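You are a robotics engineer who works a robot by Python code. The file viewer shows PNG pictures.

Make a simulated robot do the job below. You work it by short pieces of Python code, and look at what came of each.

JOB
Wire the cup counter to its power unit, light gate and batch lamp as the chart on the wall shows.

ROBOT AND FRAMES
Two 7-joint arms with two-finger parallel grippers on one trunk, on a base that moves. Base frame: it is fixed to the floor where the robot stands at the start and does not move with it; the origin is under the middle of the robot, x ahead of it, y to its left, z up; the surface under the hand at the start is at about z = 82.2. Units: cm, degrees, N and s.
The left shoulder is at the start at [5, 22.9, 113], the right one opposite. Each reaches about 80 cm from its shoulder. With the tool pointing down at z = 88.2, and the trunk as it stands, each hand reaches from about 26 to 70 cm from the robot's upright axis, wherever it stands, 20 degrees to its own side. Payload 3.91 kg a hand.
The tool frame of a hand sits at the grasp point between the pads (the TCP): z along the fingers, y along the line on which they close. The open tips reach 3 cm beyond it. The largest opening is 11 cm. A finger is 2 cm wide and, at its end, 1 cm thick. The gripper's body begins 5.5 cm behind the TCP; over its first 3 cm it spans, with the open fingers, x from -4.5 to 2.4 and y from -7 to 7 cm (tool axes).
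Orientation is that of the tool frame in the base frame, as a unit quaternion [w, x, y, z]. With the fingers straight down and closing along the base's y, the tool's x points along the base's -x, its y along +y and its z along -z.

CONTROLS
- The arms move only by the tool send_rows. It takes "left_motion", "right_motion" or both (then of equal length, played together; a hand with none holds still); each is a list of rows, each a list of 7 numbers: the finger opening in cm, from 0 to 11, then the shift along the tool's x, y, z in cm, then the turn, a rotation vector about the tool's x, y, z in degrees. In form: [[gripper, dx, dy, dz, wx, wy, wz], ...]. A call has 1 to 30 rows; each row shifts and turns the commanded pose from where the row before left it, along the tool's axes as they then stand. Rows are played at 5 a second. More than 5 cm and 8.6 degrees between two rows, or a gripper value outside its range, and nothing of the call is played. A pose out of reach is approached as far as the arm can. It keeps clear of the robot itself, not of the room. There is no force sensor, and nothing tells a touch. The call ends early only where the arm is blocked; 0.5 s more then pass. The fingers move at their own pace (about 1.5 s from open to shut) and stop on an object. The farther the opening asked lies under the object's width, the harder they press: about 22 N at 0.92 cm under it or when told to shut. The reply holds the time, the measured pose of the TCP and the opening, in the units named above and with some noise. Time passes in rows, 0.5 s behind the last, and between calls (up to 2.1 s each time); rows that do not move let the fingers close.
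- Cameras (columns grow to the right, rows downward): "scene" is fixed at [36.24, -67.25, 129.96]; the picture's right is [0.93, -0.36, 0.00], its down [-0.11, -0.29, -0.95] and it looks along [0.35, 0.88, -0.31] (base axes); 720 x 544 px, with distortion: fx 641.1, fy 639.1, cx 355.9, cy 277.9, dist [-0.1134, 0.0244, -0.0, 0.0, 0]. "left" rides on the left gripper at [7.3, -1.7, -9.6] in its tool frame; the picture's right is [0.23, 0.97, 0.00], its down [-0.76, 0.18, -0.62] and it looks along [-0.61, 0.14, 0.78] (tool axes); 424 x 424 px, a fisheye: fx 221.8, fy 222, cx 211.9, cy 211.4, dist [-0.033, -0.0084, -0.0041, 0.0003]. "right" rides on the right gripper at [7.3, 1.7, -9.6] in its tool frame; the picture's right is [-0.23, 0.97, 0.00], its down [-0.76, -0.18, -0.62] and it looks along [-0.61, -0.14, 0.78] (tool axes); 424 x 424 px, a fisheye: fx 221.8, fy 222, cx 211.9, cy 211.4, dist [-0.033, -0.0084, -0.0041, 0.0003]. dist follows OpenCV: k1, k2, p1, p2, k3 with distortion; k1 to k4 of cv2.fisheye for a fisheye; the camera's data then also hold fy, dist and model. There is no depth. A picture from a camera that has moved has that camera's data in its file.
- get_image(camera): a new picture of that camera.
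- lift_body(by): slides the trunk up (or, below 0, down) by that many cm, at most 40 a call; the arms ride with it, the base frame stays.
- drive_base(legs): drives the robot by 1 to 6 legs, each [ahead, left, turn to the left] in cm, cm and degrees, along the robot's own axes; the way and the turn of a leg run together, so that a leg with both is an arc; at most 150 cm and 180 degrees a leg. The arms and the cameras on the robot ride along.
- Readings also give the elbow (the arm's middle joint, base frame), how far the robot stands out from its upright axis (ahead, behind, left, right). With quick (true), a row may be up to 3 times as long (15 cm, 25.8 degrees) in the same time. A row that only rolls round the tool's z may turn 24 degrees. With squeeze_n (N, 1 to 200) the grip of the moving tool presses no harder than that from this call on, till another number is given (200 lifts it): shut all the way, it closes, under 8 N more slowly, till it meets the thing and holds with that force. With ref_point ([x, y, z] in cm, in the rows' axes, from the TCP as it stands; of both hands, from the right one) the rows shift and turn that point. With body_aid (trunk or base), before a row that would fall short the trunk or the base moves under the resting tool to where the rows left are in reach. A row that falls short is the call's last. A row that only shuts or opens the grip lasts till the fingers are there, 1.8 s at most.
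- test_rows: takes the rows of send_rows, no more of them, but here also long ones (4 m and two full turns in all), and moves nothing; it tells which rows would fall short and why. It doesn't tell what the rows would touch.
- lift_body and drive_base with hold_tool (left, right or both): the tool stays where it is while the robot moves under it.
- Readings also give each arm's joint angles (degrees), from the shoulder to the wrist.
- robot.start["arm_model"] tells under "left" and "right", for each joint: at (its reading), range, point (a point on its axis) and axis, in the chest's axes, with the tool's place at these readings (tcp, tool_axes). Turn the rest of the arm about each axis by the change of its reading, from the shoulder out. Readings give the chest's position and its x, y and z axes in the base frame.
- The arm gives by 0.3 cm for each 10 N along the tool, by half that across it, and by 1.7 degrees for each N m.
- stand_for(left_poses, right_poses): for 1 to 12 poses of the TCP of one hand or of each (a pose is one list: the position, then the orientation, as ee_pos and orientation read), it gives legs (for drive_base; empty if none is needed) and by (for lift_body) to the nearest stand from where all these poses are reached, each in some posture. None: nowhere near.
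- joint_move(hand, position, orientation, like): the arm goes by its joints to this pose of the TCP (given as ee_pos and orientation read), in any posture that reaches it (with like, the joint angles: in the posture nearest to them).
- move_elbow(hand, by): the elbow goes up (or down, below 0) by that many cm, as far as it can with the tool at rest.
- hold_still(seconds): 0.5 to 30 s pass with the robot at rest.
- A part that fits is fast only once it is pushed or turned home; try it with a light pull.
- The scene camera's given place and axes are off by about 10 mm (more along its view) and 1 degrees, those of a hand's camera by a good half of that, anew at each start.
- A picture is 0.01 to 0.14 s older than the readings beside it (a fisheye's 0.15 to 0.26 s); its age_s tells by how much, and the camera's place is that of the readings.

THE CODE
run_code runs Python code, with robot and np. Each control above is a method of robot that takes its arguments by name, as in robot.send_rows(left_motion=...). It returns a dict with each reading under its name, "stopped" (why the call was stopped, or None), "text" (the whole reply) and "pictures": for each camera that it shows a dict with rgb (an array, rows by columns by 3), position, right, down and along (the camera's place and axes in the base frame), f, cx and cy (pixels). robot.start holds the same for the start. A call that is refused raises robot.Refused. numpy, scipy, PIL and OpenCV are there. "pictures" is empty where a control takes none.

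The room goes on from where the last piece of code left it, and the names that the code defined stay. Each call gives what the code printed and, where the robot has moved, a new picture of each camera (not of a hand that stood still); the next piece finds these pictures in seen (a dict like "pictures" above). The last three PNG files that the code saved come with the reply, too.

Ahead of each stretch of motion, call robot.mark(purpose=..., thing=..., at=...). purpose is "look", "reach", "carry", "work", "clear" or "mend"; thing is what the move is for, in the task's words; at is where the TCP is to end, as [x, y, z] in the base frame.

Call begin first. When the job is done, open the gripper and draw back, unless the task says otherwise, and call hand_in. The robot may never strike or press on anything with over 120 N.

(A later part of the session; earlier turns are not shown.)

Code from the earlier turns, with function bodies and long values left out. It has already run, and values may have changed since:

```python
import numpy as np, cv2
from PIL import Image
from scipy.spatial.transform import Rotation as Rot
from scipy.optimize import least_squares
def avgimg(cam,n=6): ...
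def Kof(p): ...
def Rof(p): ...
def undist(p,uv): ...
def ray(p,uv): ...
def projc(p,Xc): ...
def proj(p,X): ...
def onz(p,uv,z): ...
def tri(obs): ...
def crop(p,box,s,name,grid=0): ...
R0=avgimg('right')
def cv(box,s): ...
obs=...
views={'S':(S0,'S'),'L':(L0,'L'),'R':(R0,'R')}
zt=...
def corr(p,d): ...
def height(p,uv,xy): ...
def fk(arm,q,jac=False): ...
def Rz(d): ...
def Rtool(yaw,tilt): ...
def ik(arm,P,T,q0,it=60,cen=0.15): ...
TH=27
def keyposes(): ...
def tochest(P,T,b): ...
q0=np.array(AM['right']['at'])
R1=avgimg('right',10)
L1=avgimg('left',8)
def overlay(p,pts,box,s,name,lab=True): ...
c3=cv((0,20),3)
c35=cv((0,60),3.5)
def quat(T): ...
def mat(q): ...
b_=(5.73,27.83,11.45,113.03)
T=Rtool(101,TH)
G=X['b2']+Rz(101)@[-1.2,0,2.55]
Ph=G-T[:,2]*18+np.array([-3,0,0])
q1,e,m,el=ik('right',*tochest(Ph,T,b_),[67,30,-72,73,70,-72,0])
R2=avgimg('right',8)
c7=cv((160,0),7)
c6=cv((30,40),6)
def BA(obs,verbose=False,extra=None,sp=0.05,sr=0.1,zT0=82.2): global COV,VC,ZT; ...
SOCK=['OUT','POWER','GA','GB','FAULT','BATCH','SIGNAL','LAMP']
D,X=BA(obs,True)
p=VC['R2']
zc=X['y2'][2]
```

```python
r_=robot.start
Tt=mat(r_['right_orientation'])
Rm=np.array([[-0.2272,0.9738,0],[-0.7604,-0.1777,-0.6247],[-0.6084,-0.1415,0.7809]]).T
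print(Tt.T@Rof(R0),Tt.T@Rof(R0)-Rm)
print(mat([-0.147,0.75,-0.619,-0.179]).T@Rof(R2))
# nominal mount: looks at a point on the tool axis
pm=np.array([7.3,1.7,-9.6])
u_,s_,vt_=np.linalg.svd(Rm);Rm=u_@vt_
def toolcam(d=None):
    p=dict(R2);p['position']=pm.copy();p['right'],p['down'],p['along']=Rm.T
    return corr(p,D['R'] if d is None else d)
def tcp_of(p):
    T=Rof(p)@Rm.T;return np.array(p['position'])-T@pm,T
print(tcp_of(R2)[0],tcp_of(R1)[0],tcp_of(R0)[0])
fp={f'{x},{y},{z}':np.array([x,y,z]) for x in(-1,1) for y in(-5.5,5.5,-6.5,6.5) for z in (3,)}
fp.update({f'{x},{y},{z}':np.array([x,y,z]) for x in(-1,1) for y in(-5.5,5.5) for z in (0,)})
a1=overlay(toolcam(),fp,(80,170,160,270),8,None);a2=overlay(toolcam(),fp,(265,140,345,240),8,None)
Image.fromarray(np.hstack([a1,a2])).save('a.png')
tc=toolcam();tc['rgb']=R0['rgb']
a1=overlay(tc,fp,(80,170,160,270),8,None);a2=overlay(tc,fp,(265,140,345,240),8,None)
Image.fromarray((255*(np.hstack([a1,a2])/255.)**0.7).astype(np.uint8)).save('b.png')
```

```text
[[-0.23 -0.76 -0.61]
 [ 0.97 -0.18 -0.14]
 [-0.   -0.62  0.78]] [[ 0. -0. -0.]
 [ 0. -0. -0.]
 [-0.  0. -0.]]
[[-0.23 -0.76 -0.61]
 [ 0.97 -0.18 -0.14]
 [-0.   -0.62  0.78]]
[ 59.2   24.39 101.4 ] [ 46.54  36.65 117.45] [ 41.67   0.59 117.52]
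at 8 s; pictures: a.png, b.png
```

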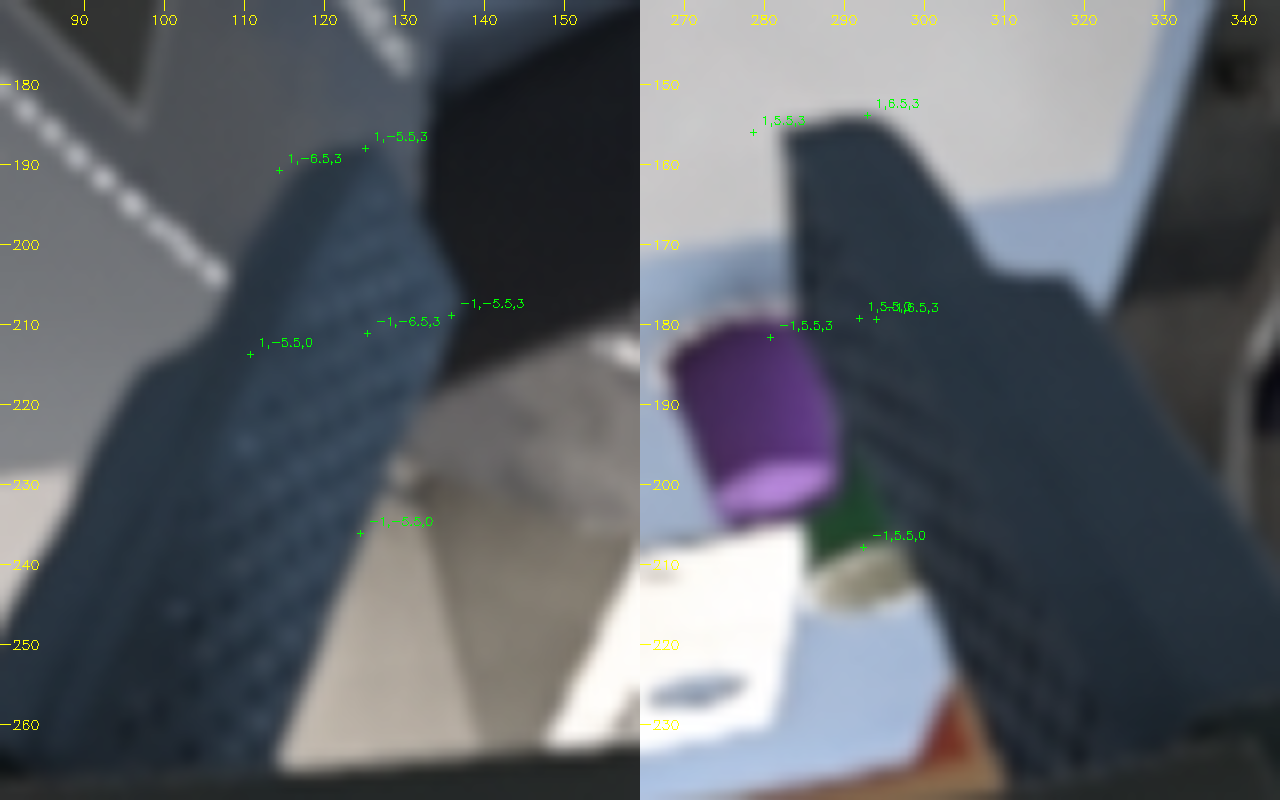

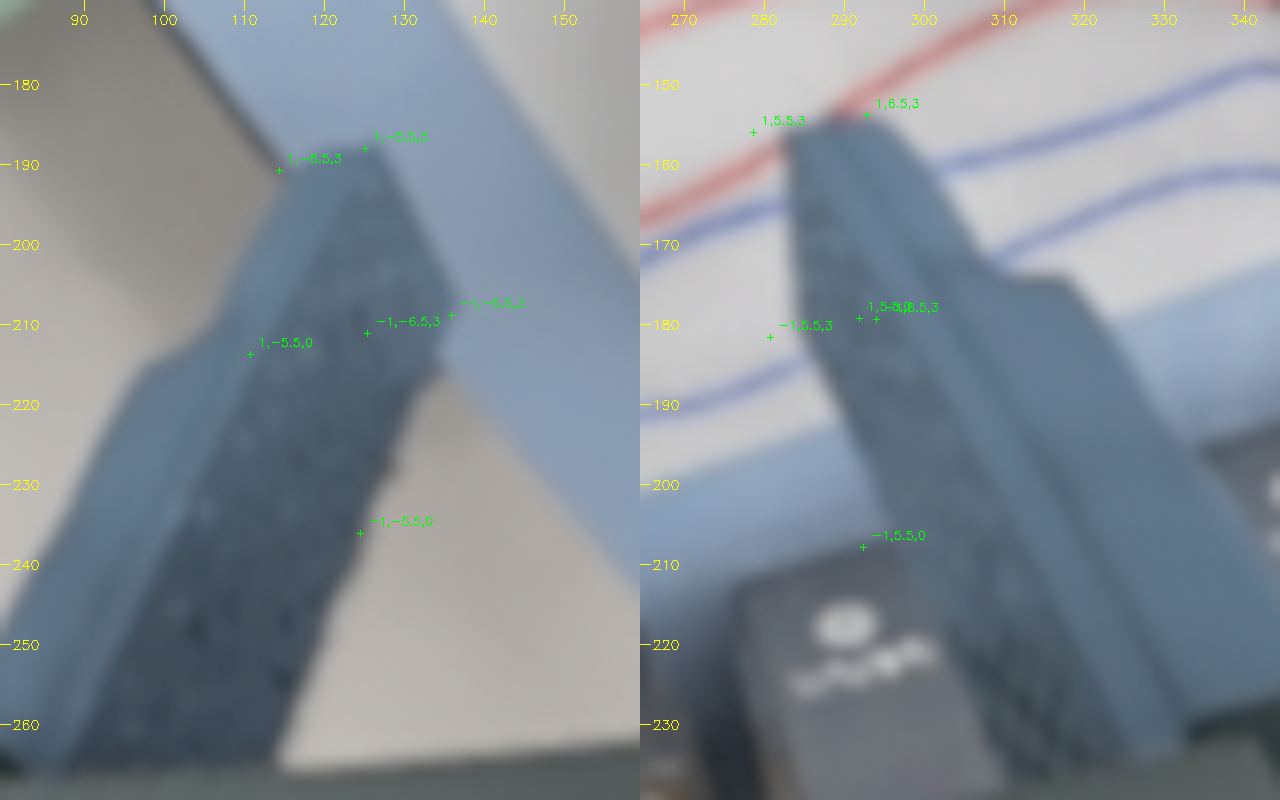

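```python
FING=[((1,5.5,3),(282.6,156.1)),((-1,5.5,3),(284.1,180.5)),((1,-5.5,3),(127.0,187.1)),((-1,-5.5,3),(137.1,207.0))]
def extra(Dm,XX):
    tc=toolcam(Dm[2]);return ((proj(tc,np.array([f[0] for f in FING],float))-np.array([f[1] for f in FING]))/1.0).ravel()
D,X=BA(obs,False,extra)
print(extra([0,0,D['R']],None));print({k:X[k] for k in ['b1','b2','POWER','OUT']})
def cur():
    return tcp_of(robot.get_image(camera='right')['pictures']['right'])
from scipy.spatial.transform import Slerp
def rows_from(P0,T0,poses):
    rows=[];P,T=P0,T0
    for g,P1,T1 in poses:
        rows.append([float(g)]+(T.T@(P1-P)).tolist()+np.degrees(Rot.from_matrix(T.T@T1).as_rotvec()).tolist());P,T=P1,T1
    return rows
def lin(P0,T0,P1,T1,g0,g1,step=2.5,rs=7,n=None,ease=False):
    ang=np.degrees(np.linalg.norm(Rot.from_matrix(T0.T@T1).as_rotvec()))
    n=n or int(max(1,np.ceil(np.linalg.norm(P1-P0)/step),np.ceil(ang/rs)))
    sl=Slerp([0,1],Rot.from_matrix([T0,T1]));out=[]
    for i in range(1,n+1):
        s=i/n
        if ease: s=0.5*s+0.5*(3*s*s-2*s**3)
        out.append((g0+(g1-g0)*i/n,P0+(P1-P0)*s,sl(s).as_matrix()))
    return out
def send(P0,T0,poses,**kw):
    global LAST
    rows=rows_from(P0,T0,poses)
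    r=robot.send_rows(right_motion=rows,**kw);LAST=r
    P,T=cur();g,Pt,Tt=poses[-1]
    print('t',r['t'],'stopped',r['stopped'],'grip',r['right_grip_width'],'q',r['right_joint angles'],'elbow',r['right_elbow'],'chest',r['chest position'])
    print(' at',P,'read',r['right_ee_pos'],'err',P-Pt,'rot err',np.degrees(Rot.from_matrix(T@Tt.T).as_rotvec()))
    return r
# plug direction from the picture
def plugdir(p,uvs,z):
    Q=[onz(p,uv,z) for uv in uvs];d=Q[1]-Q[0];return np.degrees(np.arctan2(d[1],d[0]))
c6=cv((90,95),6)
for k,(u0,u1) in dict(b2=((615,423),(716,403)),b1=((588,332),(686,313)),r2=((553,263),(665,239)),r1=((518,164),(640,134)),y1=((134,124),(235,95))).items():
    print(k,plugdir(VC['R1'],[c6(*u0),c6(*u1)],82.87))
```

```text
D [[ 0.81  0.29  0.45 -1.6  -1.22 -0.24]
 [-0.23  0.23 -0.43 -0.39  0.62 -0.06]
 [ 0.75 -0.07 -0.51 -0.01 -0.44 -0.38]] sd R [0.08 0.06 0.1  0.14 0.16 0.15] zT 82.195 cost 19.5
[-1.62 -0.8  -1.28  0.36  0.02 -0.05  0.57  1.12]
{'b1': array([56.81, 33.29, 82.91]), 'b2': array([60.57, 34.14, 82.89]), 'POWER': array([69.9 , 36.5 , 86.02]), 'OUT': array([63.8 , 49.06, 86.02])}
b2 100.62278235145787
b1 99.62255276100547
r2 100.14616450573253
r1 101.08753698490915
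y1 95.92194430588131
at 8 s; pictures: none, as the robot has not moved
```

```python
tc=toolcam()
for uv in [(52,305),(40,350),(50,370),(90,395),(360,290),(380,340),(378,375),(65,268),(345,235)]:
    o,d=ray(tc,uv);print(uv,o+d*(2.4-o[0])/d[0])
S1=avgimg('scene',4)
crop(S1,(20,0,160,150),6,'a.png')
crop(S1,(200,100,400,300),5,'b.png');
```

```text
(52, 305) [ 2.4  -5.06 -7.47]
(40, 350) [ 2.4  -4.94 -9.57]
(50, 370) [  2.4   -4.06 -10.17]
(90, 395) [  2.4   -2.03 -10.4 ]
(360, 290) [ 2.4   5.23 -7.73]
(380, 340) [ 2.4   5.34 -9.31]
(378, 375) [  2.4    5.1  -10.23]
(65, 268) [ 2.4  -5.24 -5.54]
(345, 235) [ 2.4   5.54 -5.75]
at 8 s; pictures: a.png, b.png
```

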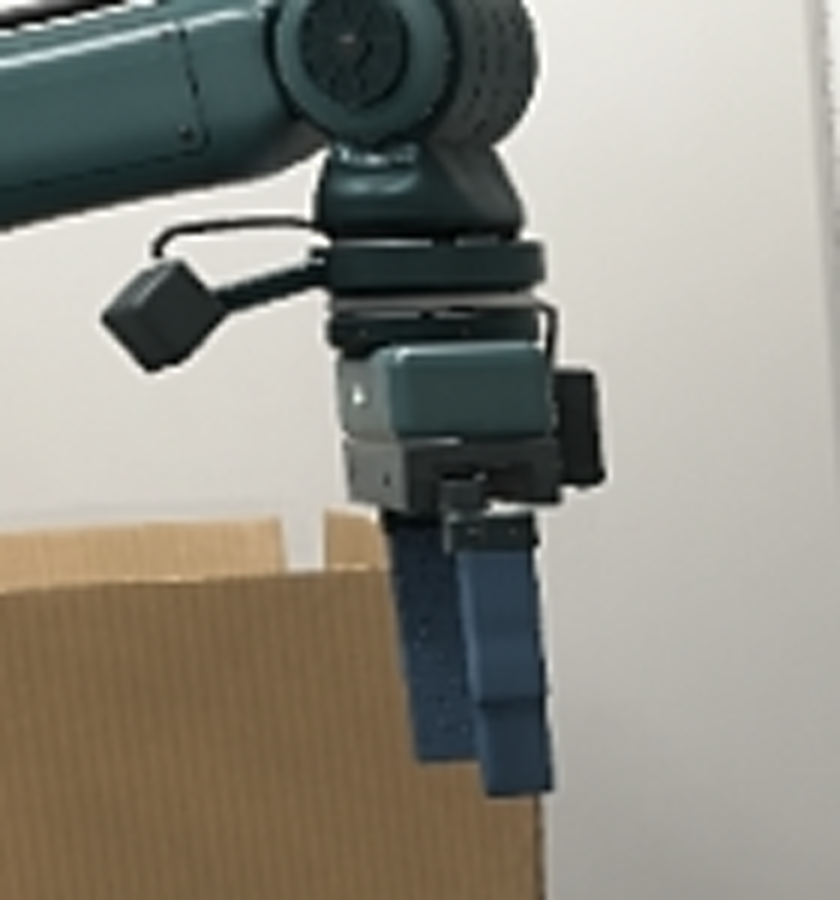

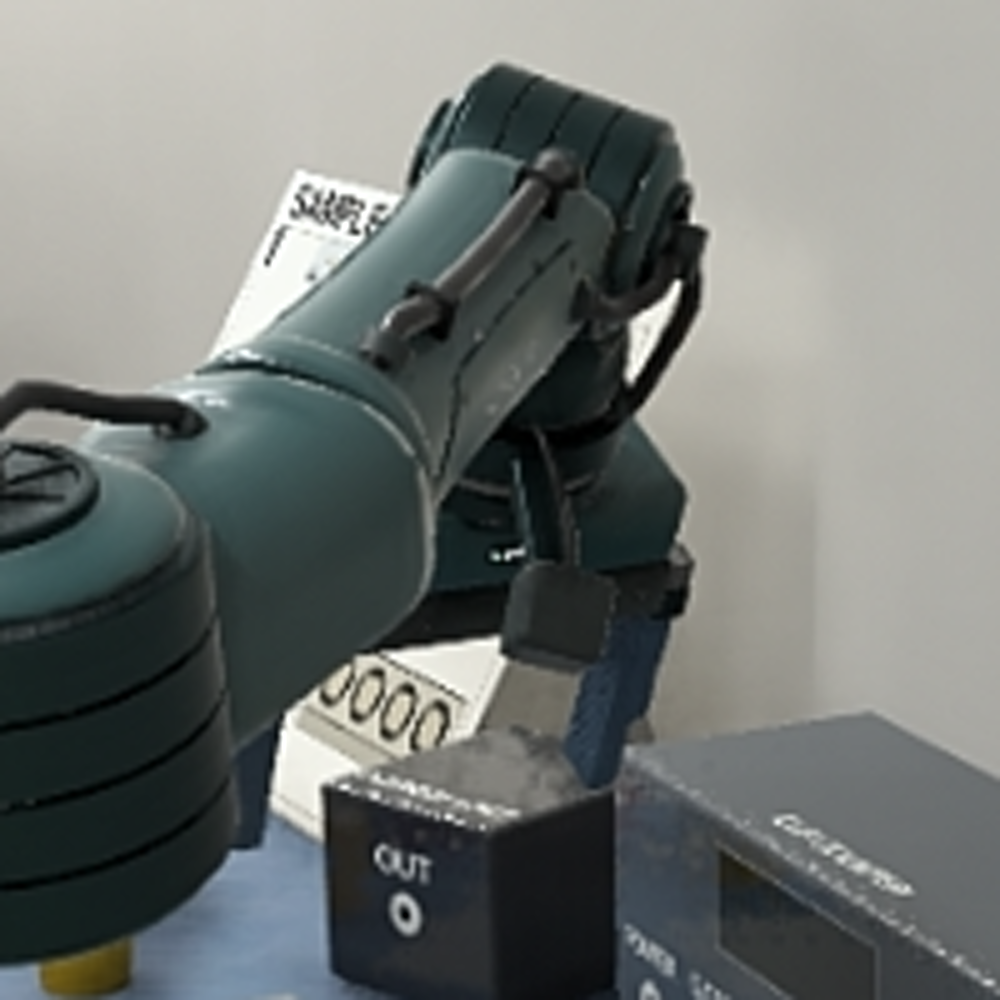

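```python
def grasp_pose(C,yaw,fw=1.25,dz=2.58,tilt=TH): return np.array(C)+Rz(yaw)@[-fw,0,dz],Rtool(yaw,tilt)
G,TG=grasp_pose(X['b2'],100.6)
P0_,T0_=cur()
pre=G-TG[:,2]*2.8
poses=lin(P0_,T0_,pre,TG,11,2.8,n=8,ease=True)
poses=[(2.8 if i>3 else g,P,T) for i,(g,P,T) in enumerate(lin(P0_,T0_,pre,TG,11,-5.4,n=8,ease=True))]
robot.mark(purpose='reach',thing='blue lead plug',at=G.round(1).tolist())
send(P0_,T0_,poses)
R3=avgimg('right',8)
overlay(corr(R3,D['R']),X,(130,70,290,230),6,'a.png',False);
```

```text
t 10.1 stopped None grip 2.78 q [76.6, 28.5, -82.8, 74.7, 98.2, -68.4, -47.6] elbow [44.55, -0.83, 106.79] chest [5.84, 27.77, 112.88]
 at [60.98 31.69 88.09] read [61.12, 31.71, 88.05] err [-0.06  0.02  0.13] rot err [-0.05  0.08  0.05]
at 10 s; pictures: scene, right, a.png
```

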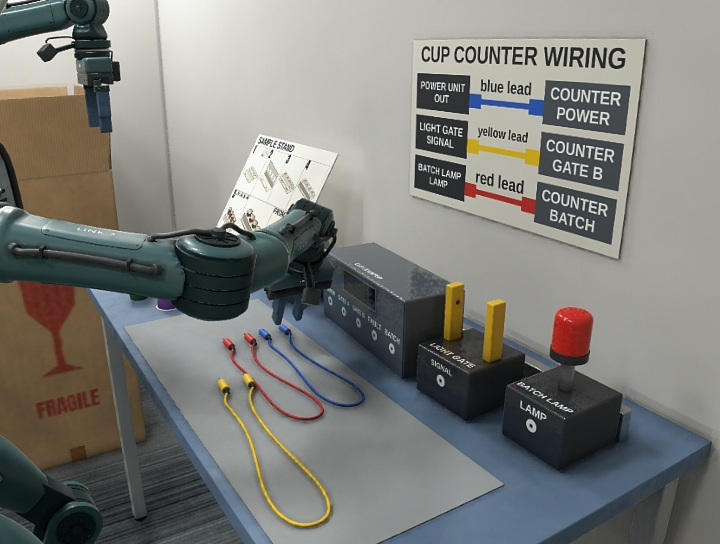

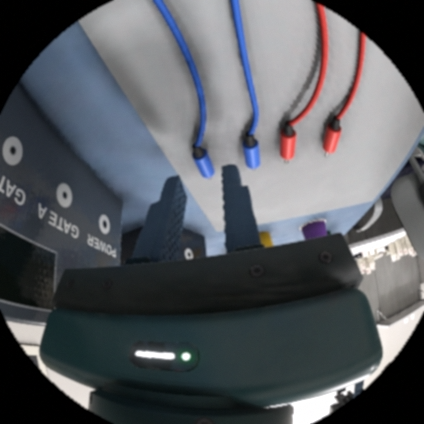

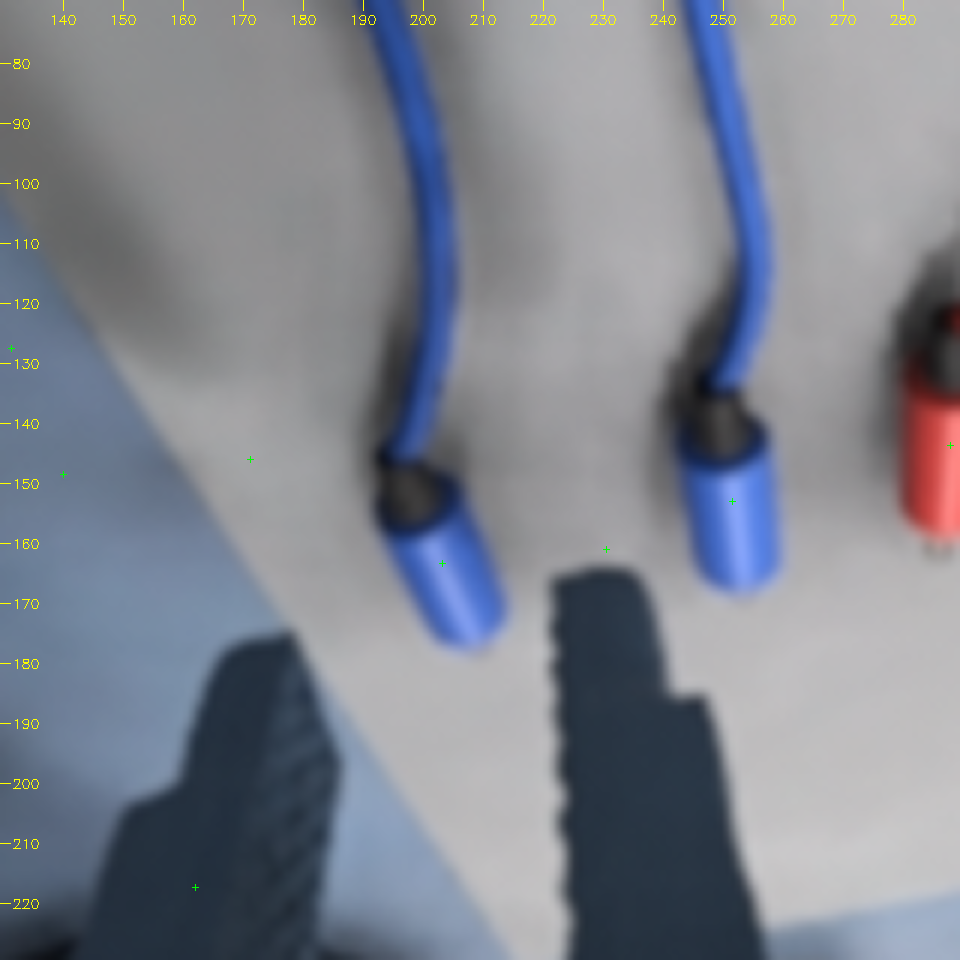

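```python
from scipy.ndimage import gaussian_filter
def rays_grid(p,box,ss=3):
    x0,y0,x1,y1=box
    us=(np.arange((x1-x0)*ss)+.5)/ss-.5+x0;vs=(np.arange((y1-y0)*ss)+.5)/ss-.5+y0
    U,Vv=np.meshgrid(us,vs);n=undist(p,np.stack([U.ravel(),Vv.ravel()],1))
    d=np.c_[n,np.ones(len(n))]@Rof(p).T;d/=np.linalg.norm(d,axis=1)[:,None]
    return d.reshape(len(vs),len(us),3)
def fit_ring(p,P,yaw,ro=0.8,ri=0.25,free=False,show=None,mask=None):
    n=Rz(yaw)@[1,0,0];e1=Rz(yaw)@[0,1,0];e2=np.array([0,0,1.])
    th=np.linspace(0,2*np.pi,24);pts=proj(p,P+ro*1.15*(np.outer(np.cos(th),e1)+np.outer(np.sin(th),e2)))
    box=[int(max(0,pts[:,0].min()-4)),int(max(0,pts[:,1].min()-4)),int(min(p['rgb'].shape[1],pts[:,0].max()+5)),int(min(p['rgb'].shape[0],pts[:,1].max()+5))]
    ss=3;d=rays_grid(p,box,ss);o=np.array(p['position'])
    H=o+d*(((P-o)@n)/(d@n))[...,None]-P;A=H@e1;B=H@e2
    I=p['rgb'][box[1]:box[3],box[0]:box[2]].astype(float).mean(2)
    px=np.linalg.norm(P-o)/p['f']
    A1=A.reshape(I.shape[0],ss,-1,ss).mean((1,3));B1=B.reshape(I.shape[0],ss,-1,ss).mean((1,3))
    def model(x):
        ro_,ri_=(x[3],x[4]) if free else (ro,ri)
        r=np.hypot(A-x[0],B-x[1]);w=px*0.2
        m1=0.5+0.5*np.tanh((ro_-r)/w);m2=0.5+0.5*np.tanh((ri_-r)/w)
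        ms=[gaussian_filter(m,abs(x[2])*ss,mode='nearest').reshape(I.shape[0],ss,-1,ss).mean((1,3)) for m in(m1,m2)]
        W=(np.hypot(A1-x0_[0],B1-x0_[1])<ro+min(0.45,3*px)+0.1)*1.
        if mask is not None: W=W*mask[box[1]:box[3],box[0]:box[2]]
        M=np.stack([np.ones(I.size),(ms[0]-ms[1]).ravel(),ms[1].ravel()],1)
        co=np.linalg.lstsq(M*W.ravel()[:,None],I.ravel()*W.ravel(),rcond=None)[0]
        return (M@co).reshape(I.shape),W
    x0_=np.array([0,0,1.0]+([ro,ri] if free else []))
    for it in range(2):
        s=least_squares(lambda x:((lambda m:(m[0]-I)*m[1])(model(x))).ravel(),x0_,x_scale=0.1,diff_step=None,loss='soft_l1',f_scale=8);x0_=s.x
    if show is not None: show.append(cv2.resize(np.hstack([I,model(s.x)[0]]).clip(0,255).astype(np.uint8),(300,150),interpolation=cv2.INTER_CUBIC))
    return tuple(proj(p,P+s.x[0]*e1+s.x[1]*e2)[0]),s.x,np.sqrt(np.mean(s.fun**2))
yaws=dict(OUT=28.6,POWER=7.0,GA=7.0,GB=7.0,FAULT=7.0,BATCH=7.0,SIGNAL=13.4,LAMP=12.0)
views['R3']=(R3,'R');VC['R3']=corr(R3,D['R'])
sh=[]
for v,k in [('R3','GB'),('R3','GA'),('R3','POWER'),('R2','FAULT'),('R2','GB'),('S','LAMP'),('S','SIGNAL')]:
    print(v,k,fit_ring(VC[v],X[k],yaws[k],free=True,show=sh),obs[k].get(v))
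Image.fromarray(np.vstack(sh)).save('b.png')
overlay(VC['R3'],X,(0,120,130,270),7,'a.png',False);
```

```text
R3 GB ((np.float64(12.201007996961948), np.float64(150.24100325046382)), array([ 0.2 ,  0.1 , -0.97,  0.88,  0.25]), np.float64(3.892782467471323)) None
R3 GA ((np.float64(64.2757740476221), np.float64(195.27456382103802)), array([ 0.26,  0.1 , -0.85,  0.89, -0.29]), np.float64(11.970239585109892)) None
R3 POWER ((np.float64(104.20563936105427), np.float64(223.98389621535966)), array([0.23, 0.09, 0.95, 0.88, 0.33]), np.float64(3.8141843046544617)) None
R2 FAULT ((np.float64(67.22678326493292), np.float64(69.13475489142888)), array([ 0.04, -0.02,  0.97,  0.9 ,  0.24]), np.float64(2.176777454848134)) (67.0, 69.16666666666667)
R2 GB ((np.float64(88.58758910880985), np.float64(103.37363616517419)), array([ 0.06, -0.04,  0.99,  0.9 ,  0.21]), np.float64(2.3210511305515524)) (88.33333333333334, 103.16666666666666)
S LAMP ((np.float64(530.7177146430804), np.float64(425.27633085665775)), array([-0.02,  0.02,  0.04,  0.86,  0.26]), np.float64(6.034782194409233)) (530.6111111111111, 425.27777777777777)
S SIGNAL ((np.float64(440.15786652142197), np.float64(380.1626758524926)), array([ 0.04, -0.02,  0.25,  0.85,  0.28]), np.float64(6.076728659995667)) (440.3888888888889, 380.1666666666667)
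at 10 s; pictures: b.png, a.png
```

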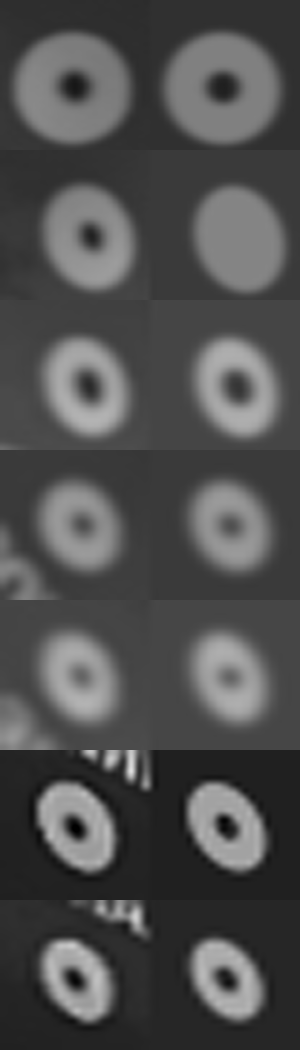

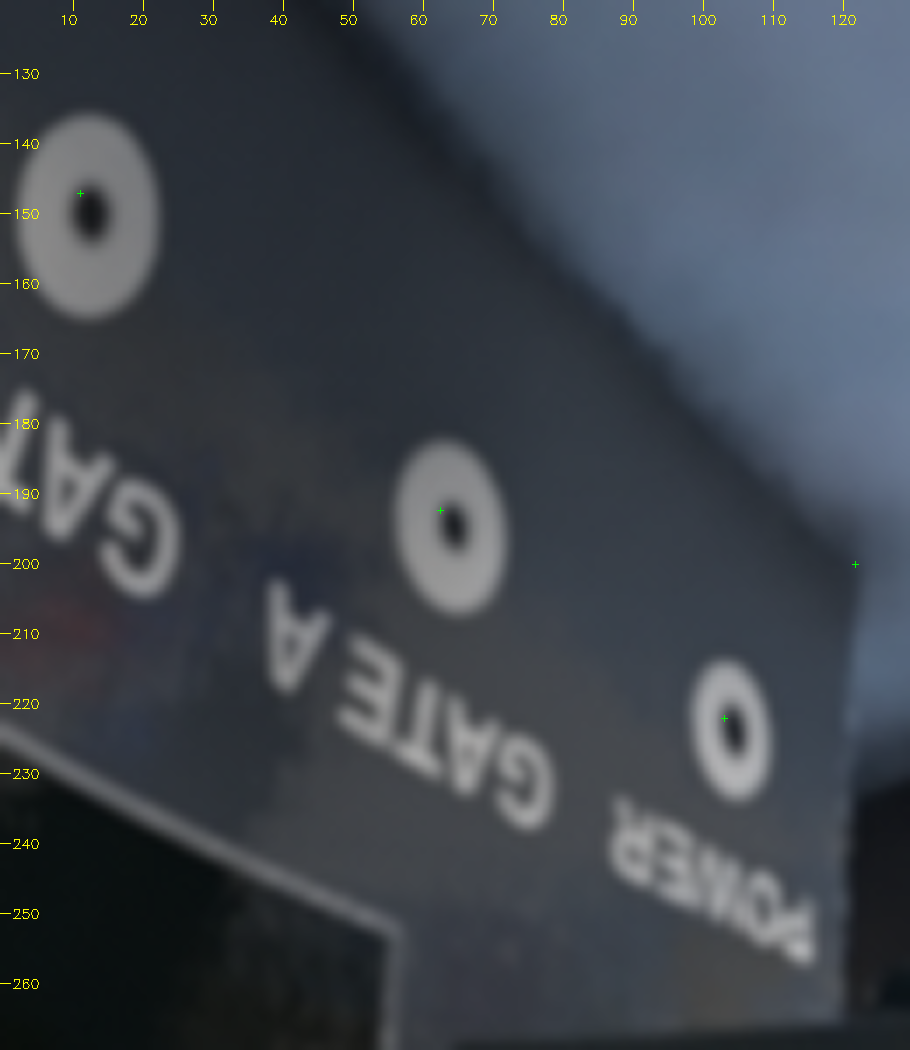

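```python
from scipy.ndimage import map_coordinates
RI=dict(POWER=0.33,OUT=0.33)
def addring(v,k,sig=0.25,**kw):
    uv,x,e=fit_ring(VC[v],X[k],yaws[k],ro=0.89,ri=RI.get(k,0.25),**kw)
    obs[k][v]=(uv[0],uv[1],sig);print(v,k,np.array(uv),x,round(e,1))
for v,ks in dict(R3=['GB','GA','POWER'],R2=['FAULT','GB','GA','POWER','OUT'],S=SOCK).items():
    for k in ks: addring(v,k)
def axis_of(yaw,pit): return Rz(yaw)@np.array([np.cos(np.radians(pit)),0,np.sin(np.radians(pit))])
def cyl_pts(o,Cc,ax,r,L,n=9):
    # silhouette points and labels for a cylinder seen from o
    w=o-Cc;w=w-ax*(w@ax);dist=np.linalg.norm(w);e1=w/dist;e2=np.cross(ax,e1)
    al=np.arccos(min(1,r/dist));out=[];out2=[];lab=[]
    for sgn in(1,-1):
        off=r*(np.cos(al)*e1+sgn*np.sin(al)*e2)
        for s in np.linspace(-.36,.4,n):
            out.append(Cc+ax*s*L+off);out2.append(out[-1]+ax*0.01);lab.append('s+' if sgn>0 else 's-')
    for s,l in((.5,'f'),(-.5,'r')):
        for t in np.linspace(-al*.7,al*.7,n):
            out.append(Cc+ax*s*L+r*(np.cos(t)*e1+np.sin(t)*e2));out2.append(Cc+ax*s*L+r*(np.cos(t+.01)*e1+np.sin(t+.01)*e2));lab.append(l)
    return np.array(out),np.array(out2),np.array(lab)
def chroma(rgb,col):
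    f=rgb.astype(float)
    return {'b':f[...,2]-f[...,0],'r':f[...,0]-(f[...,1]+f[...,2])/2,'y':(f[...,0]+f[...,1])/2-f[...,2]}[col]
def edges(p,Cc,ax,r,L,col,rng_=3.5):
    P1,P2,lab=cyl_pts(np.array(p['position']),Cc,ax,r,L);u=proj(p,P1);t=proj(p,P2)-u;t/=np.linalg.norm(t,axis=1)[:,None]
    nrm=np.c_[-t[:,1],t[:,0]];e=np.array(p['position'])-Cc;e-=ax*(e@ax);cu=proj(p,Cc+r*.6*e/np.linalg.norm(e))[0];nrm*=np.sign(((u-cu)*nrm).sum(1))[:,None]
    ch=chroma(p['rgb'],col);s=np.arange(-rng_-1,rng_+1.01,.1);E=[];W=[]
    for ui,ni in zip(u,nrm):
        q=ui+s[:,None]*ni;pr=gaussian_filter(map_coordinates(ch,[q[:,1],q[:,0]],order=3,mode='nearest'),4);g=-np.gradient(pr)/.1
        j=10+np.argmax(g[10:-10]);E.append(q[j]);W.append(g[j] if 10<j<len(s)-11 else 0)
    return np.array(E),nrm,np.array(W),lab
def fit_plug(ps,x0,col,free,use=('s+','s-','f','r'),prior=None,name=None,minw=5):
    # x: cx,cy,cz,yaw,pitch,r,L
    x=np.array(x0,float)
    for it in range(4):
        ED=[edges(p,x[:3],axis_of(x[3],x[4]),x[5],x[6],col,4 if it<2 else 2.5) for p in ps]
        def f(y):
            z=x.copy();z[free]=y;rr=[]
            for p,(E,N,W,lab) in zip(ps,ED):
                u=proj(p,cyl_pts(np.array(p['position']),z[:3],axis_of(z[3],z[4]),z[5],z[6])[0])
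                rr.append(((u-E)*N).sum(1)*(W>minw)*np.isin(lab,use)/0.4)
            if prior: rr.append(prior(z))
            return np.concatenate(rr)
        s=least_squares(f,x[free],loss='soft_l1');x[free]=s.x
    ims=[]
    if name:
        for p,(E,N,W,lab) in zip(ps,ED):
            c0=proj(p,x[:3])[0];hb=int(max(14,2.6*p['f']/np.linalg.norm(x[:3]-p['position'])));box=(int(max(0,c0[0]-hb)),int(max(0,c0[1]-hb)));box=box+(box[0]+2*hb,box[1]+2*hb);sc=500/(2*hb)
            im=crop(p,box,sc,None).copy();u=proj(p,cyl_pts(np.array(p['position']),x[:3],axis_of(x[3],x[4]),x[5],x[6])[0])
            for ui,ei,wi,l in zip(u,E,W,lab):
                cv2.circle(im,tuple(((ui-box[:2]+.5)*sc).round().astype(int).tolist()),2,(0,255,0),-1)
                if wi>minw and l in use: cv2.circle(im,tuple(((ei-box[:2]+.5)*sc).round().astype(int).tolist()),4,(255,0,255),1)
            ims.append(cv2.resize(im,(500,500)))
        Image.fromarray(np.hstack(ims)).save(name)
    return x,np.sqrt(np.mean(s.fun**2))*0.4
D,X=BA(obs,False,extra,sp=0.07)
print({k:X[k] for k in SOCK})
for k in ['b2','b1','r2','r1']:
    print(k,X[k],fit_plug([VC['R2'],VC['R3']],[*X[k],100.5,0,.68,2.8],k[0],[0,1,2,3,5,6],name=k+'.png' if k!='r1' else None))
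```

```text
R3 GB [ 12.21 150.23] [0.2  0.1  0.96] 4.0
R3 GA [ 64.26 195.15] [0.26 0.09 0.04] 7.7
R3 POWER [104.2  223.99] [ 0.23  0.09 -0.93] 3.8
R2 FAULT [67.22 69.14] [ 0.04 -0.02  0.96] 2.1
R2 GB [ 88.58 103.37] [ 0.06 -0.03  1.  ] 2.2
R2 GA [108.6  133.27] [ 0.02 -0.02  1.07] 2.0
R2 POWER [126.1  158.18] [-0.02  0.02  1.07] 3.3
R2 OUT [178.64 195.22] [-0.02 -0.01  1.14] 3.9
S OUT [280.65 282.28] [ 0.   -0.01  0.  ] 5.8
S POWER [329.78 300.36] [-0.04  0.01  0.  ] 4.1
S GA [343.28 310.87] [-0.01 -0.01  0.  ] 4.8
S GB [357.91 322.22] [ 0.01 -0.    0.  ] 4.2
S FAULT [373.83 334.7 ] [ 0.   -0.02  0.  ] 5.4
S BATCH [391.28 348.17] [ 0.01 -0.    0.  ] 5.4
S SIGNAL [440.1  380.15] [ 0.05 -0.02  0.  ] 8.0
S LAMP [530.66 425.23] [-0.01  0.02  0.  ] 8.0
D [[ 0.77  0.32  0.6  -1.54 -1.25 -0.3 ]
 [-0.21  0.23 -0.47 -0.4   0.63 -0.09]
 [ 0.72 -0.08 -0.53 -0.06 -0.36 -0.39]] sd R [0.08 0.06 0.1  0.12 0.16 0.15] zT 82.29 cost 21.0
{'OUT': array([63.73, 49.09, 86.12]), 'POWER': array([69.85, 36.54, 86.12]), 'GA': array([70.52, 30.99, 86.13]), 'GB': array([71.22, 25.46, 86.12]), 'FAULT': array([71.9 , 19.93, 86.12]), 'BATCH': array([72.58, 14.37, 86.12]), 'SIGNAL': array([74.98,  2.67, 86.12]), 'LAMP': array([ 80.16, -11.61,  86.12])}
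b2 [60.52 34.18 82.98] (array([ 60.6 ,  34.11,  82.68, 102.  ,   0.  ,   0.57,   2.8 ]), np.float64(0.533788411541719))
b1 [56.76 33.33 83.  ] (array([ 56.8 ,  33.33,  82.65, 101.99,   0.  ,   0.57,   2.84]), np.float64(0.5303360935014027))
r2 [53.99 32.33 83.  ] (array([ 53.97,  32.33,  82.65, 101.84,   0.  ,   0.57,   2.85]), np.float64(0.4016847157014449))
r1 [50.17 31.52 83.  ] (array([ 50.12,  31.5 ,  82.65, 102.4 ,   0.  ,   0.58,   2.82]), np.float64(0.4051446500489907))
at 10 s; pictures: b2.png, b1.png, r2.png
```

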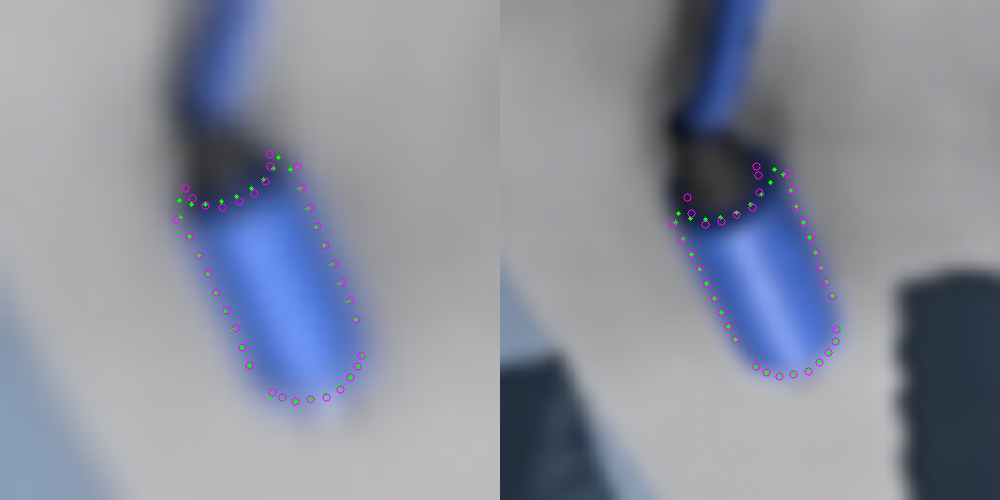

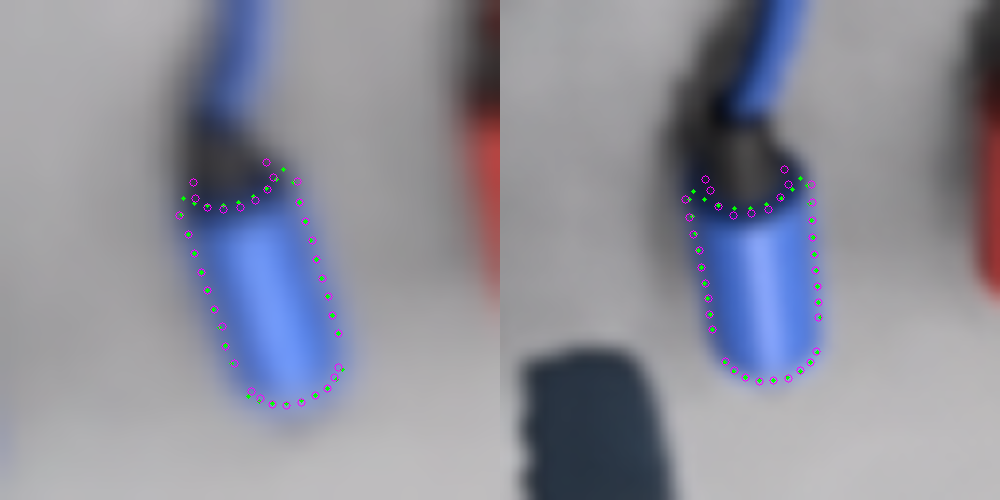

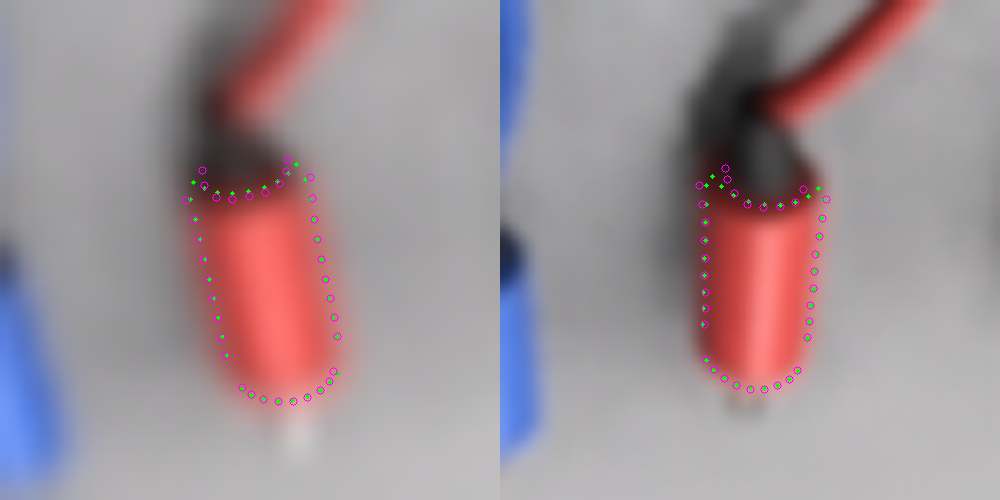

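```python
def linrgb(rgb): return (rgb.astype(float)/255)**2.2*255
def edges(p,Cc,ax,r,L,col,rng_=3.5):
    P1,P2,lab=cyl_pts(np.array(p['position']),Cc,ax,r,L);u=proj(p,P1);t=proj(p,P2)-u;t/=np.linalg.norm(t,axis=1)[:,None]
    nrm=np.c_[-t[:,1],t[:,0]];e=np.array(p['position'])-Cc;e-=ax*(e@ax);cu=proj(p,Cc+r*.6*e/np.linalg.norm(e))[0];nrm*=np.sign(((u-cu)*nrm).sum(1))[:,None]
    Li=linrgb(p['rgb']);ch=chroma(Li,col);s=np.arange(-rng_-1,rng_+1.01,.1);E=[];W=[]
    weak={'b':Li[...,0],'r':Li[...,2],'y':Li[...,2]}[col];strong={'b':Li[...,2],'r':Li[...,0],'y':Li[...,0]}[col]
    def prof(im,q): return gaussian_filter(map_coordinates(im,[q[:,1],q[:,0]],order=1,mode='nearest'),4)
    for ui,ni,l in zip(u,nrm,lab):
        q=ui+s[:,None]*ni
        wk=prof(weak,q);st=prof(strong,q)
        if l=='r': g=-np.gradient(st)/.1
        elif wk[-1]>wk[len(s)//4]+15: g=np.gradient(wk)/.1      # bright background: the weak channel steps up
        else: g=-np.gradient(prof(ch,q))/.1
        j=10+np.argmax(g[10:-10]);E.append(q[j]);W.append(g[j] if 10<j<len(s)-11 else 0)
    return np.array(E),nrm,np.array(W),lab
for k in ['b2','b1','r2','r1']:
    print(k,X[k],fit_plug([VC['R2'],VC['R3']],[*X[k],100.5,0,.68,2.8],k[0],[0,1,2,3,5,6],name=k+'.png' if k!='r1' else None,minw=2))
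    print(k,'with scene',fit_plug([VC['R2'],VC['R3'],VC['S'],VC['R1']],[*X[k],100.5,0,.68,2.8],k[0],[0,1,2,3,5,6],minw=2))
for k in ['y1','y2']:
    print(k,X[k],fit_plug([VC['R2'],VC['S'],VC['R1'],VC['R']],[*X[k],96,0,.68,2.8],k[0],[0,1,2,3,5,6],minw=2))
```

```text
b2 [60.52 34.18 82.98] (array([ 60.6 ,  34.37,  82.53, 102.21,   0.  ,   0.64,   2.66]), np.float64(0.2491436040622507))
b2 with scene (array([ 60.61,  34.28,  82.62, 102.04,   0.  ,   0.63,   2.63]), np.float64(0.3796999292280931))
b1 [56.76 33.33 83.  ] (array([ 56.76,  33.59,  82.51, 101.97,   0.  ,   0.64,   2.68]), np.float64(0.3783000290838251))
b1 with scene (array([ 56.81,  33.43,  82.67, 101.65,   0.  ,   0.63,   2.63]), np.float64(0.5019511614557987))
r2 [53.99 32.33 83.  ] (array([ 53.99,  32.46,  82.52, 102.72,   0.  ,   0.66,   2.63]), np.float64(0.486054251992052))
r2 with scene (array([ 54.04,  32.38,  82.66, 101.91,   0.  ,   0.64,   2.64]), np.float64(0.5120259269452975))
r1 [50.17 31.52 83.  ] (array([ 50.11,  31.63,  82.46, 102.23,   0.  ,   0.71,   2.64]), np.float64(0.641895016891926))
r1 with scene (array([ 50.22,  31.53,  82.72, 100.82,   0.  ,   0.64,   2.62]), np.float64(0.6321727204826056))
y1 [47.06 17.42 83.03] (array([47.11, 17.61, 82.63, 96.9 ,  0.  ,  0.8 ,  3.05]), np.float64(0.9260311788700814))
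y2 [50.91 17.79 83.02] (array([51.07, 17.97, 82.46, 97.93,  0.  ,  0.9 ,  2.94]), np.float64(0.9745608046815477))
at 10 s; pictures: b2.png, b1.png, r2.png
```

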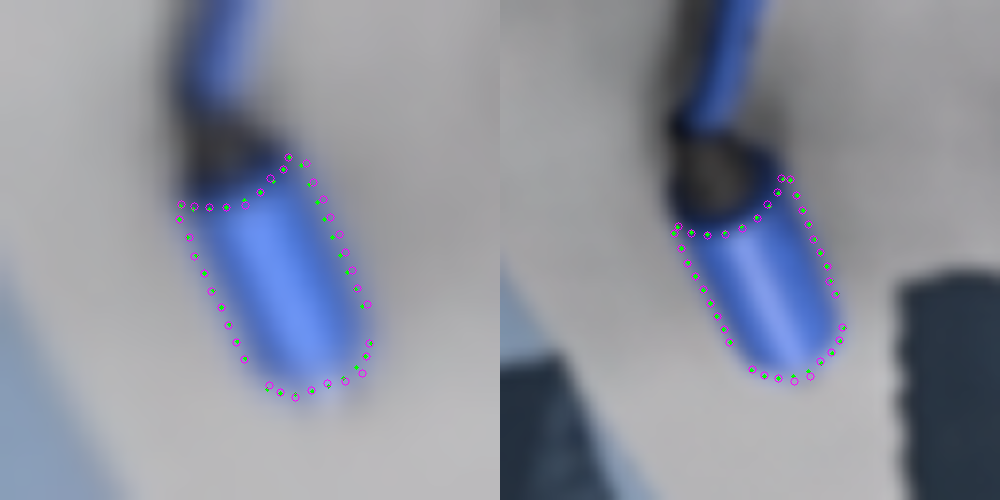

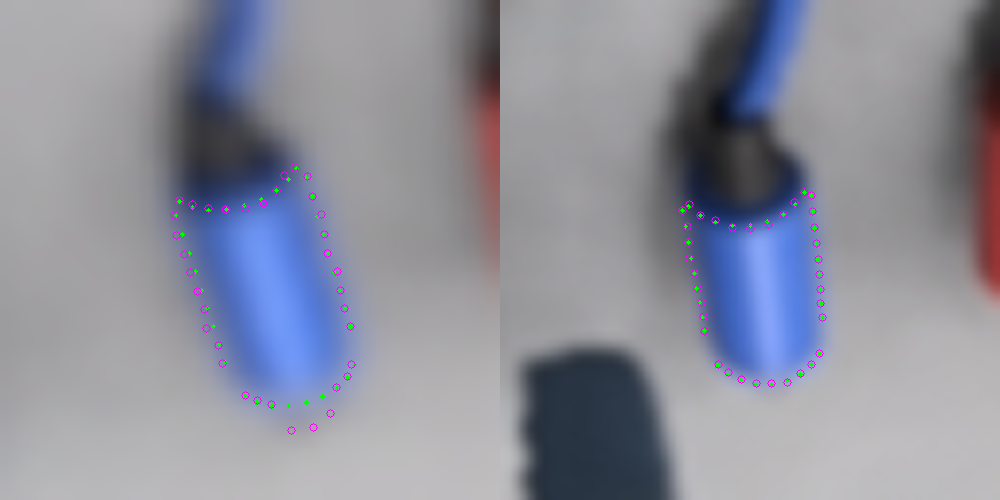

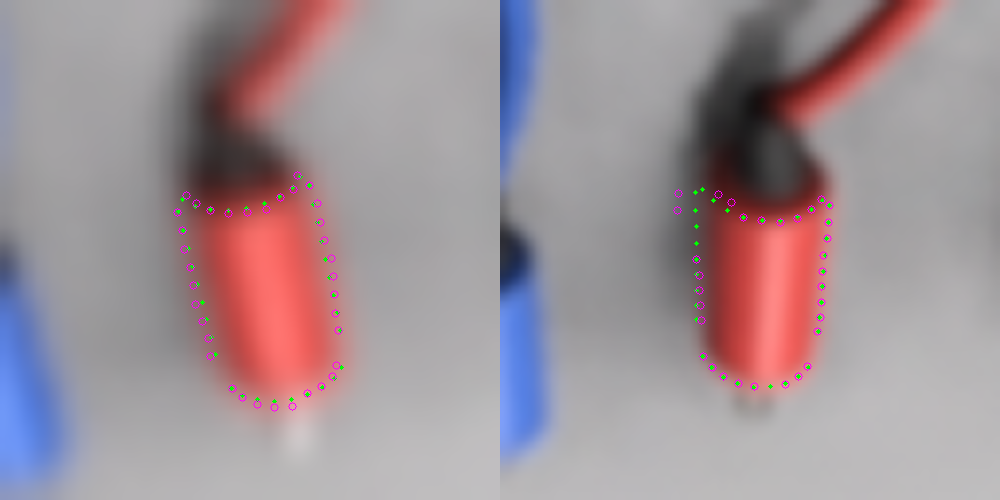

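```python
xb,e=fit_plug([VC['R3']],[60.6,34.1,82.8,101.5,0,.62,2.65],'b',[0,1,3,5,6],minw=2);print(xb,e)
G,TG=grasp_pose(xb[:3],101.5,fw=1.3,dz=2.6)
P0_,T0_=cur()
poses=lin(P0_,T0_,G,TG,2.8,2.8,n=3,ease=True)
send(P0_,T0_,poses)
R4=avgimg('right',6)
p=corr(R4,D['R'])
print(fit_plug([p],xb,'b',[0,1,3,5,6],minw=2,name='a.png'))
overlay(p,{},(150,120,270,240),8,'b.png',False);
```

```text
[ 60.6   34.03  82.8  102.27   0.     0.61   2.58] 0.2320820610940956
t 11.3 stopped None grip 2.78 q [73.9, 26.2, -83.1, 72.1, 96.8, -66.2, -49.5] elbow [45.1, 0.21, 105.03] chest [5.85, 27.77, 112.88]
 at [60.91 32.85 85.34] read [60.91, 32.72, 85.42] err [ 0.05  0.09 -0.06] rot err [ 0.29 -0.06 -0.2 ]
(array([ 60.7 ,  34.12,  82.8 , 101.62,   0.  ,   0.61,   2.54]), np.float64(0.20931324491505096))
at 11 s; pictures: scene, right, a.png, b.png
```

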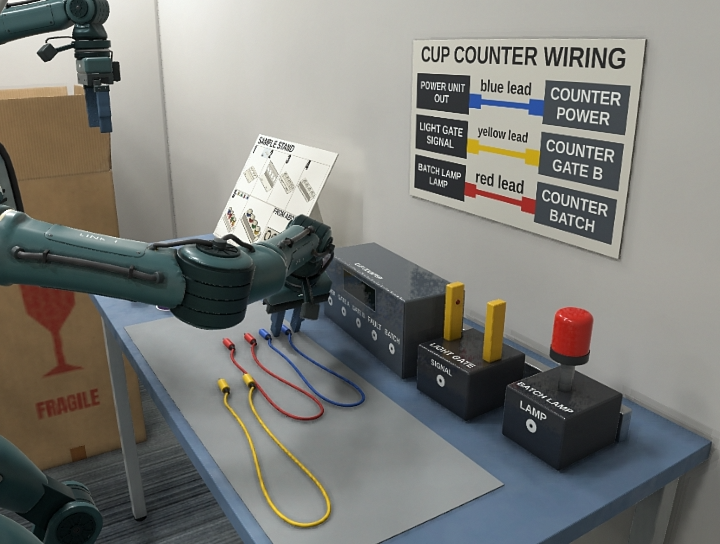

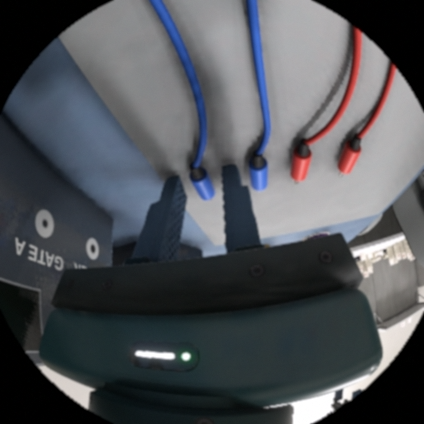

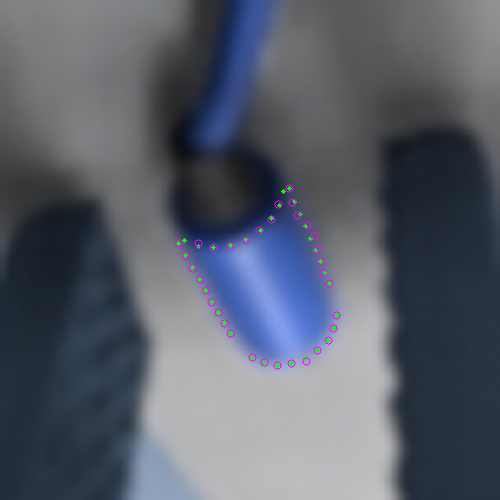

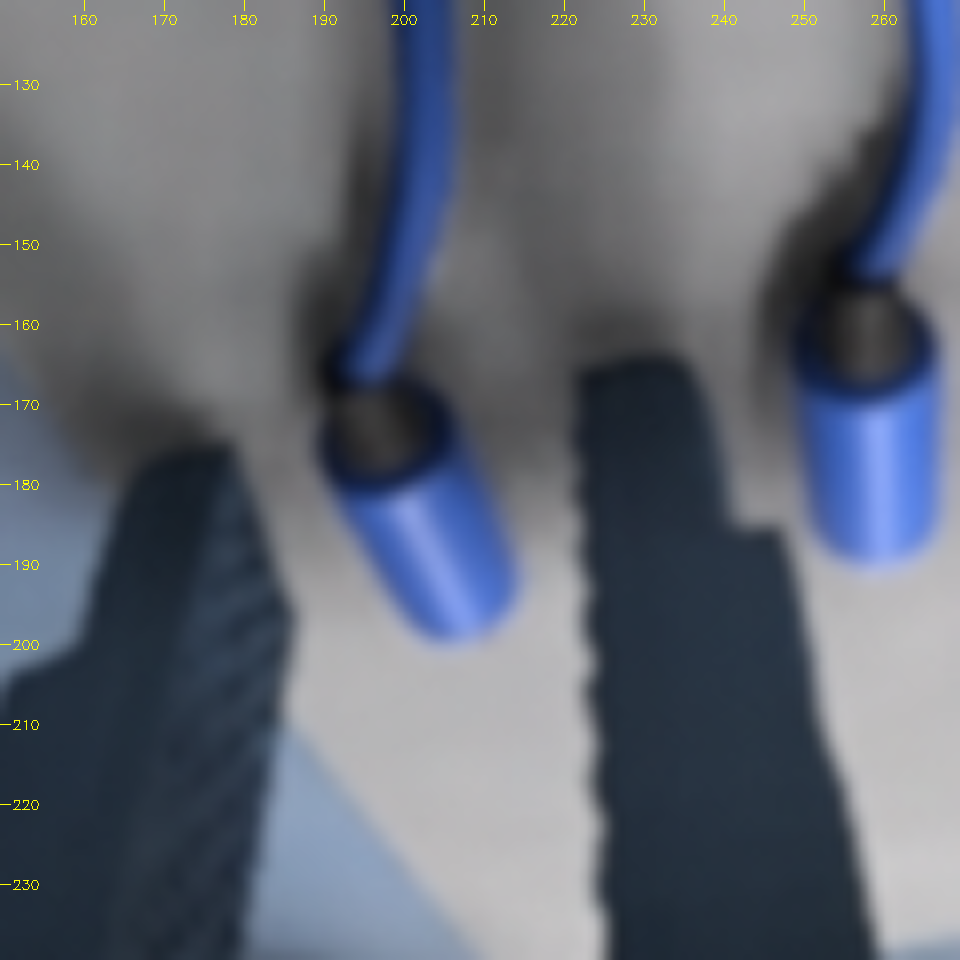

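```python
# commanded pose is tracked from here on; every reading refines its offset
CMD=[G.copy(),TG.copy()];LOG=[]
def go(poses,**kw):
    global LAST
    rows=rows_from(CMD[0],CMD[1],poses)
    r=robot.send_rows(right_motion=rows,**kw);LAST=r
    CMD[0],CMD[1]=poses[-1][1].copy(),poses[-1][2].copy()
    P,T=cur();Pr=np.array(r['right_ee_pos']);Tr=mat(r['right_orientation'])
    e1=np.degrees(Rot.from_matrix(T@CMD[1].T).as_rotvec());e2=np.degrees(Rot.from_matrix(Tr@CMD[1].T).as_rotvec())
    LOG.append((CMD[0].copy(),P-CMD[0],Pr-CMD[0],e1,e2))
    print('t',r['t'],'stopped',r['stopped'],'grip',r['right_grip_width'],'q',r['right_joint angles'],'elbow',r['right_elbow'],'chest',r['chest position'])
    print(' cmd',CMD[0],'pic err',P-CMD[0],'read err',Pr-CMD[0],'rot err',e1,e2)
    if r['stopped']: print(r['text'])
    return r
robot.mark(purpose='reach',thing='blue lead plug',at=G.round(1).tolist())
go([(0,CMD[0],CMD[1])])
R5=avgimg('right',8)
p=corr(R5,D['R'])
print(fit_plug([p],xb,'b',[0,1,3,5,6],minw=2,name='a.png'))
overlay(p,{},(150,120,270,240),8,'b.png',False);
```

```text
t 12.0 stopped None grip 1.12 q [73.9, 26.2, -83.1, 72.1, 96.8, -66.2, -49.5] elbow [45.1, 0.21, 105.03] chest [5.84, 27.77, 112.88]
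 cmd [60.86 32.76 85.4 ] pic err [ 0.05  0.1  -0.04] read err [ 0.05 -0.03  0.04] rot err [ 0.26 -0.08 -0.2 ] [ 0.39 -0.11 -0.1 ]
(array([60.77, 34.36, 82.8 , 94.77,  0.  ,  0.4 ,  2.34]), np.float64(0.7839220190630345))
at 12 s; pictures: scene, right, a.png, b.png
```

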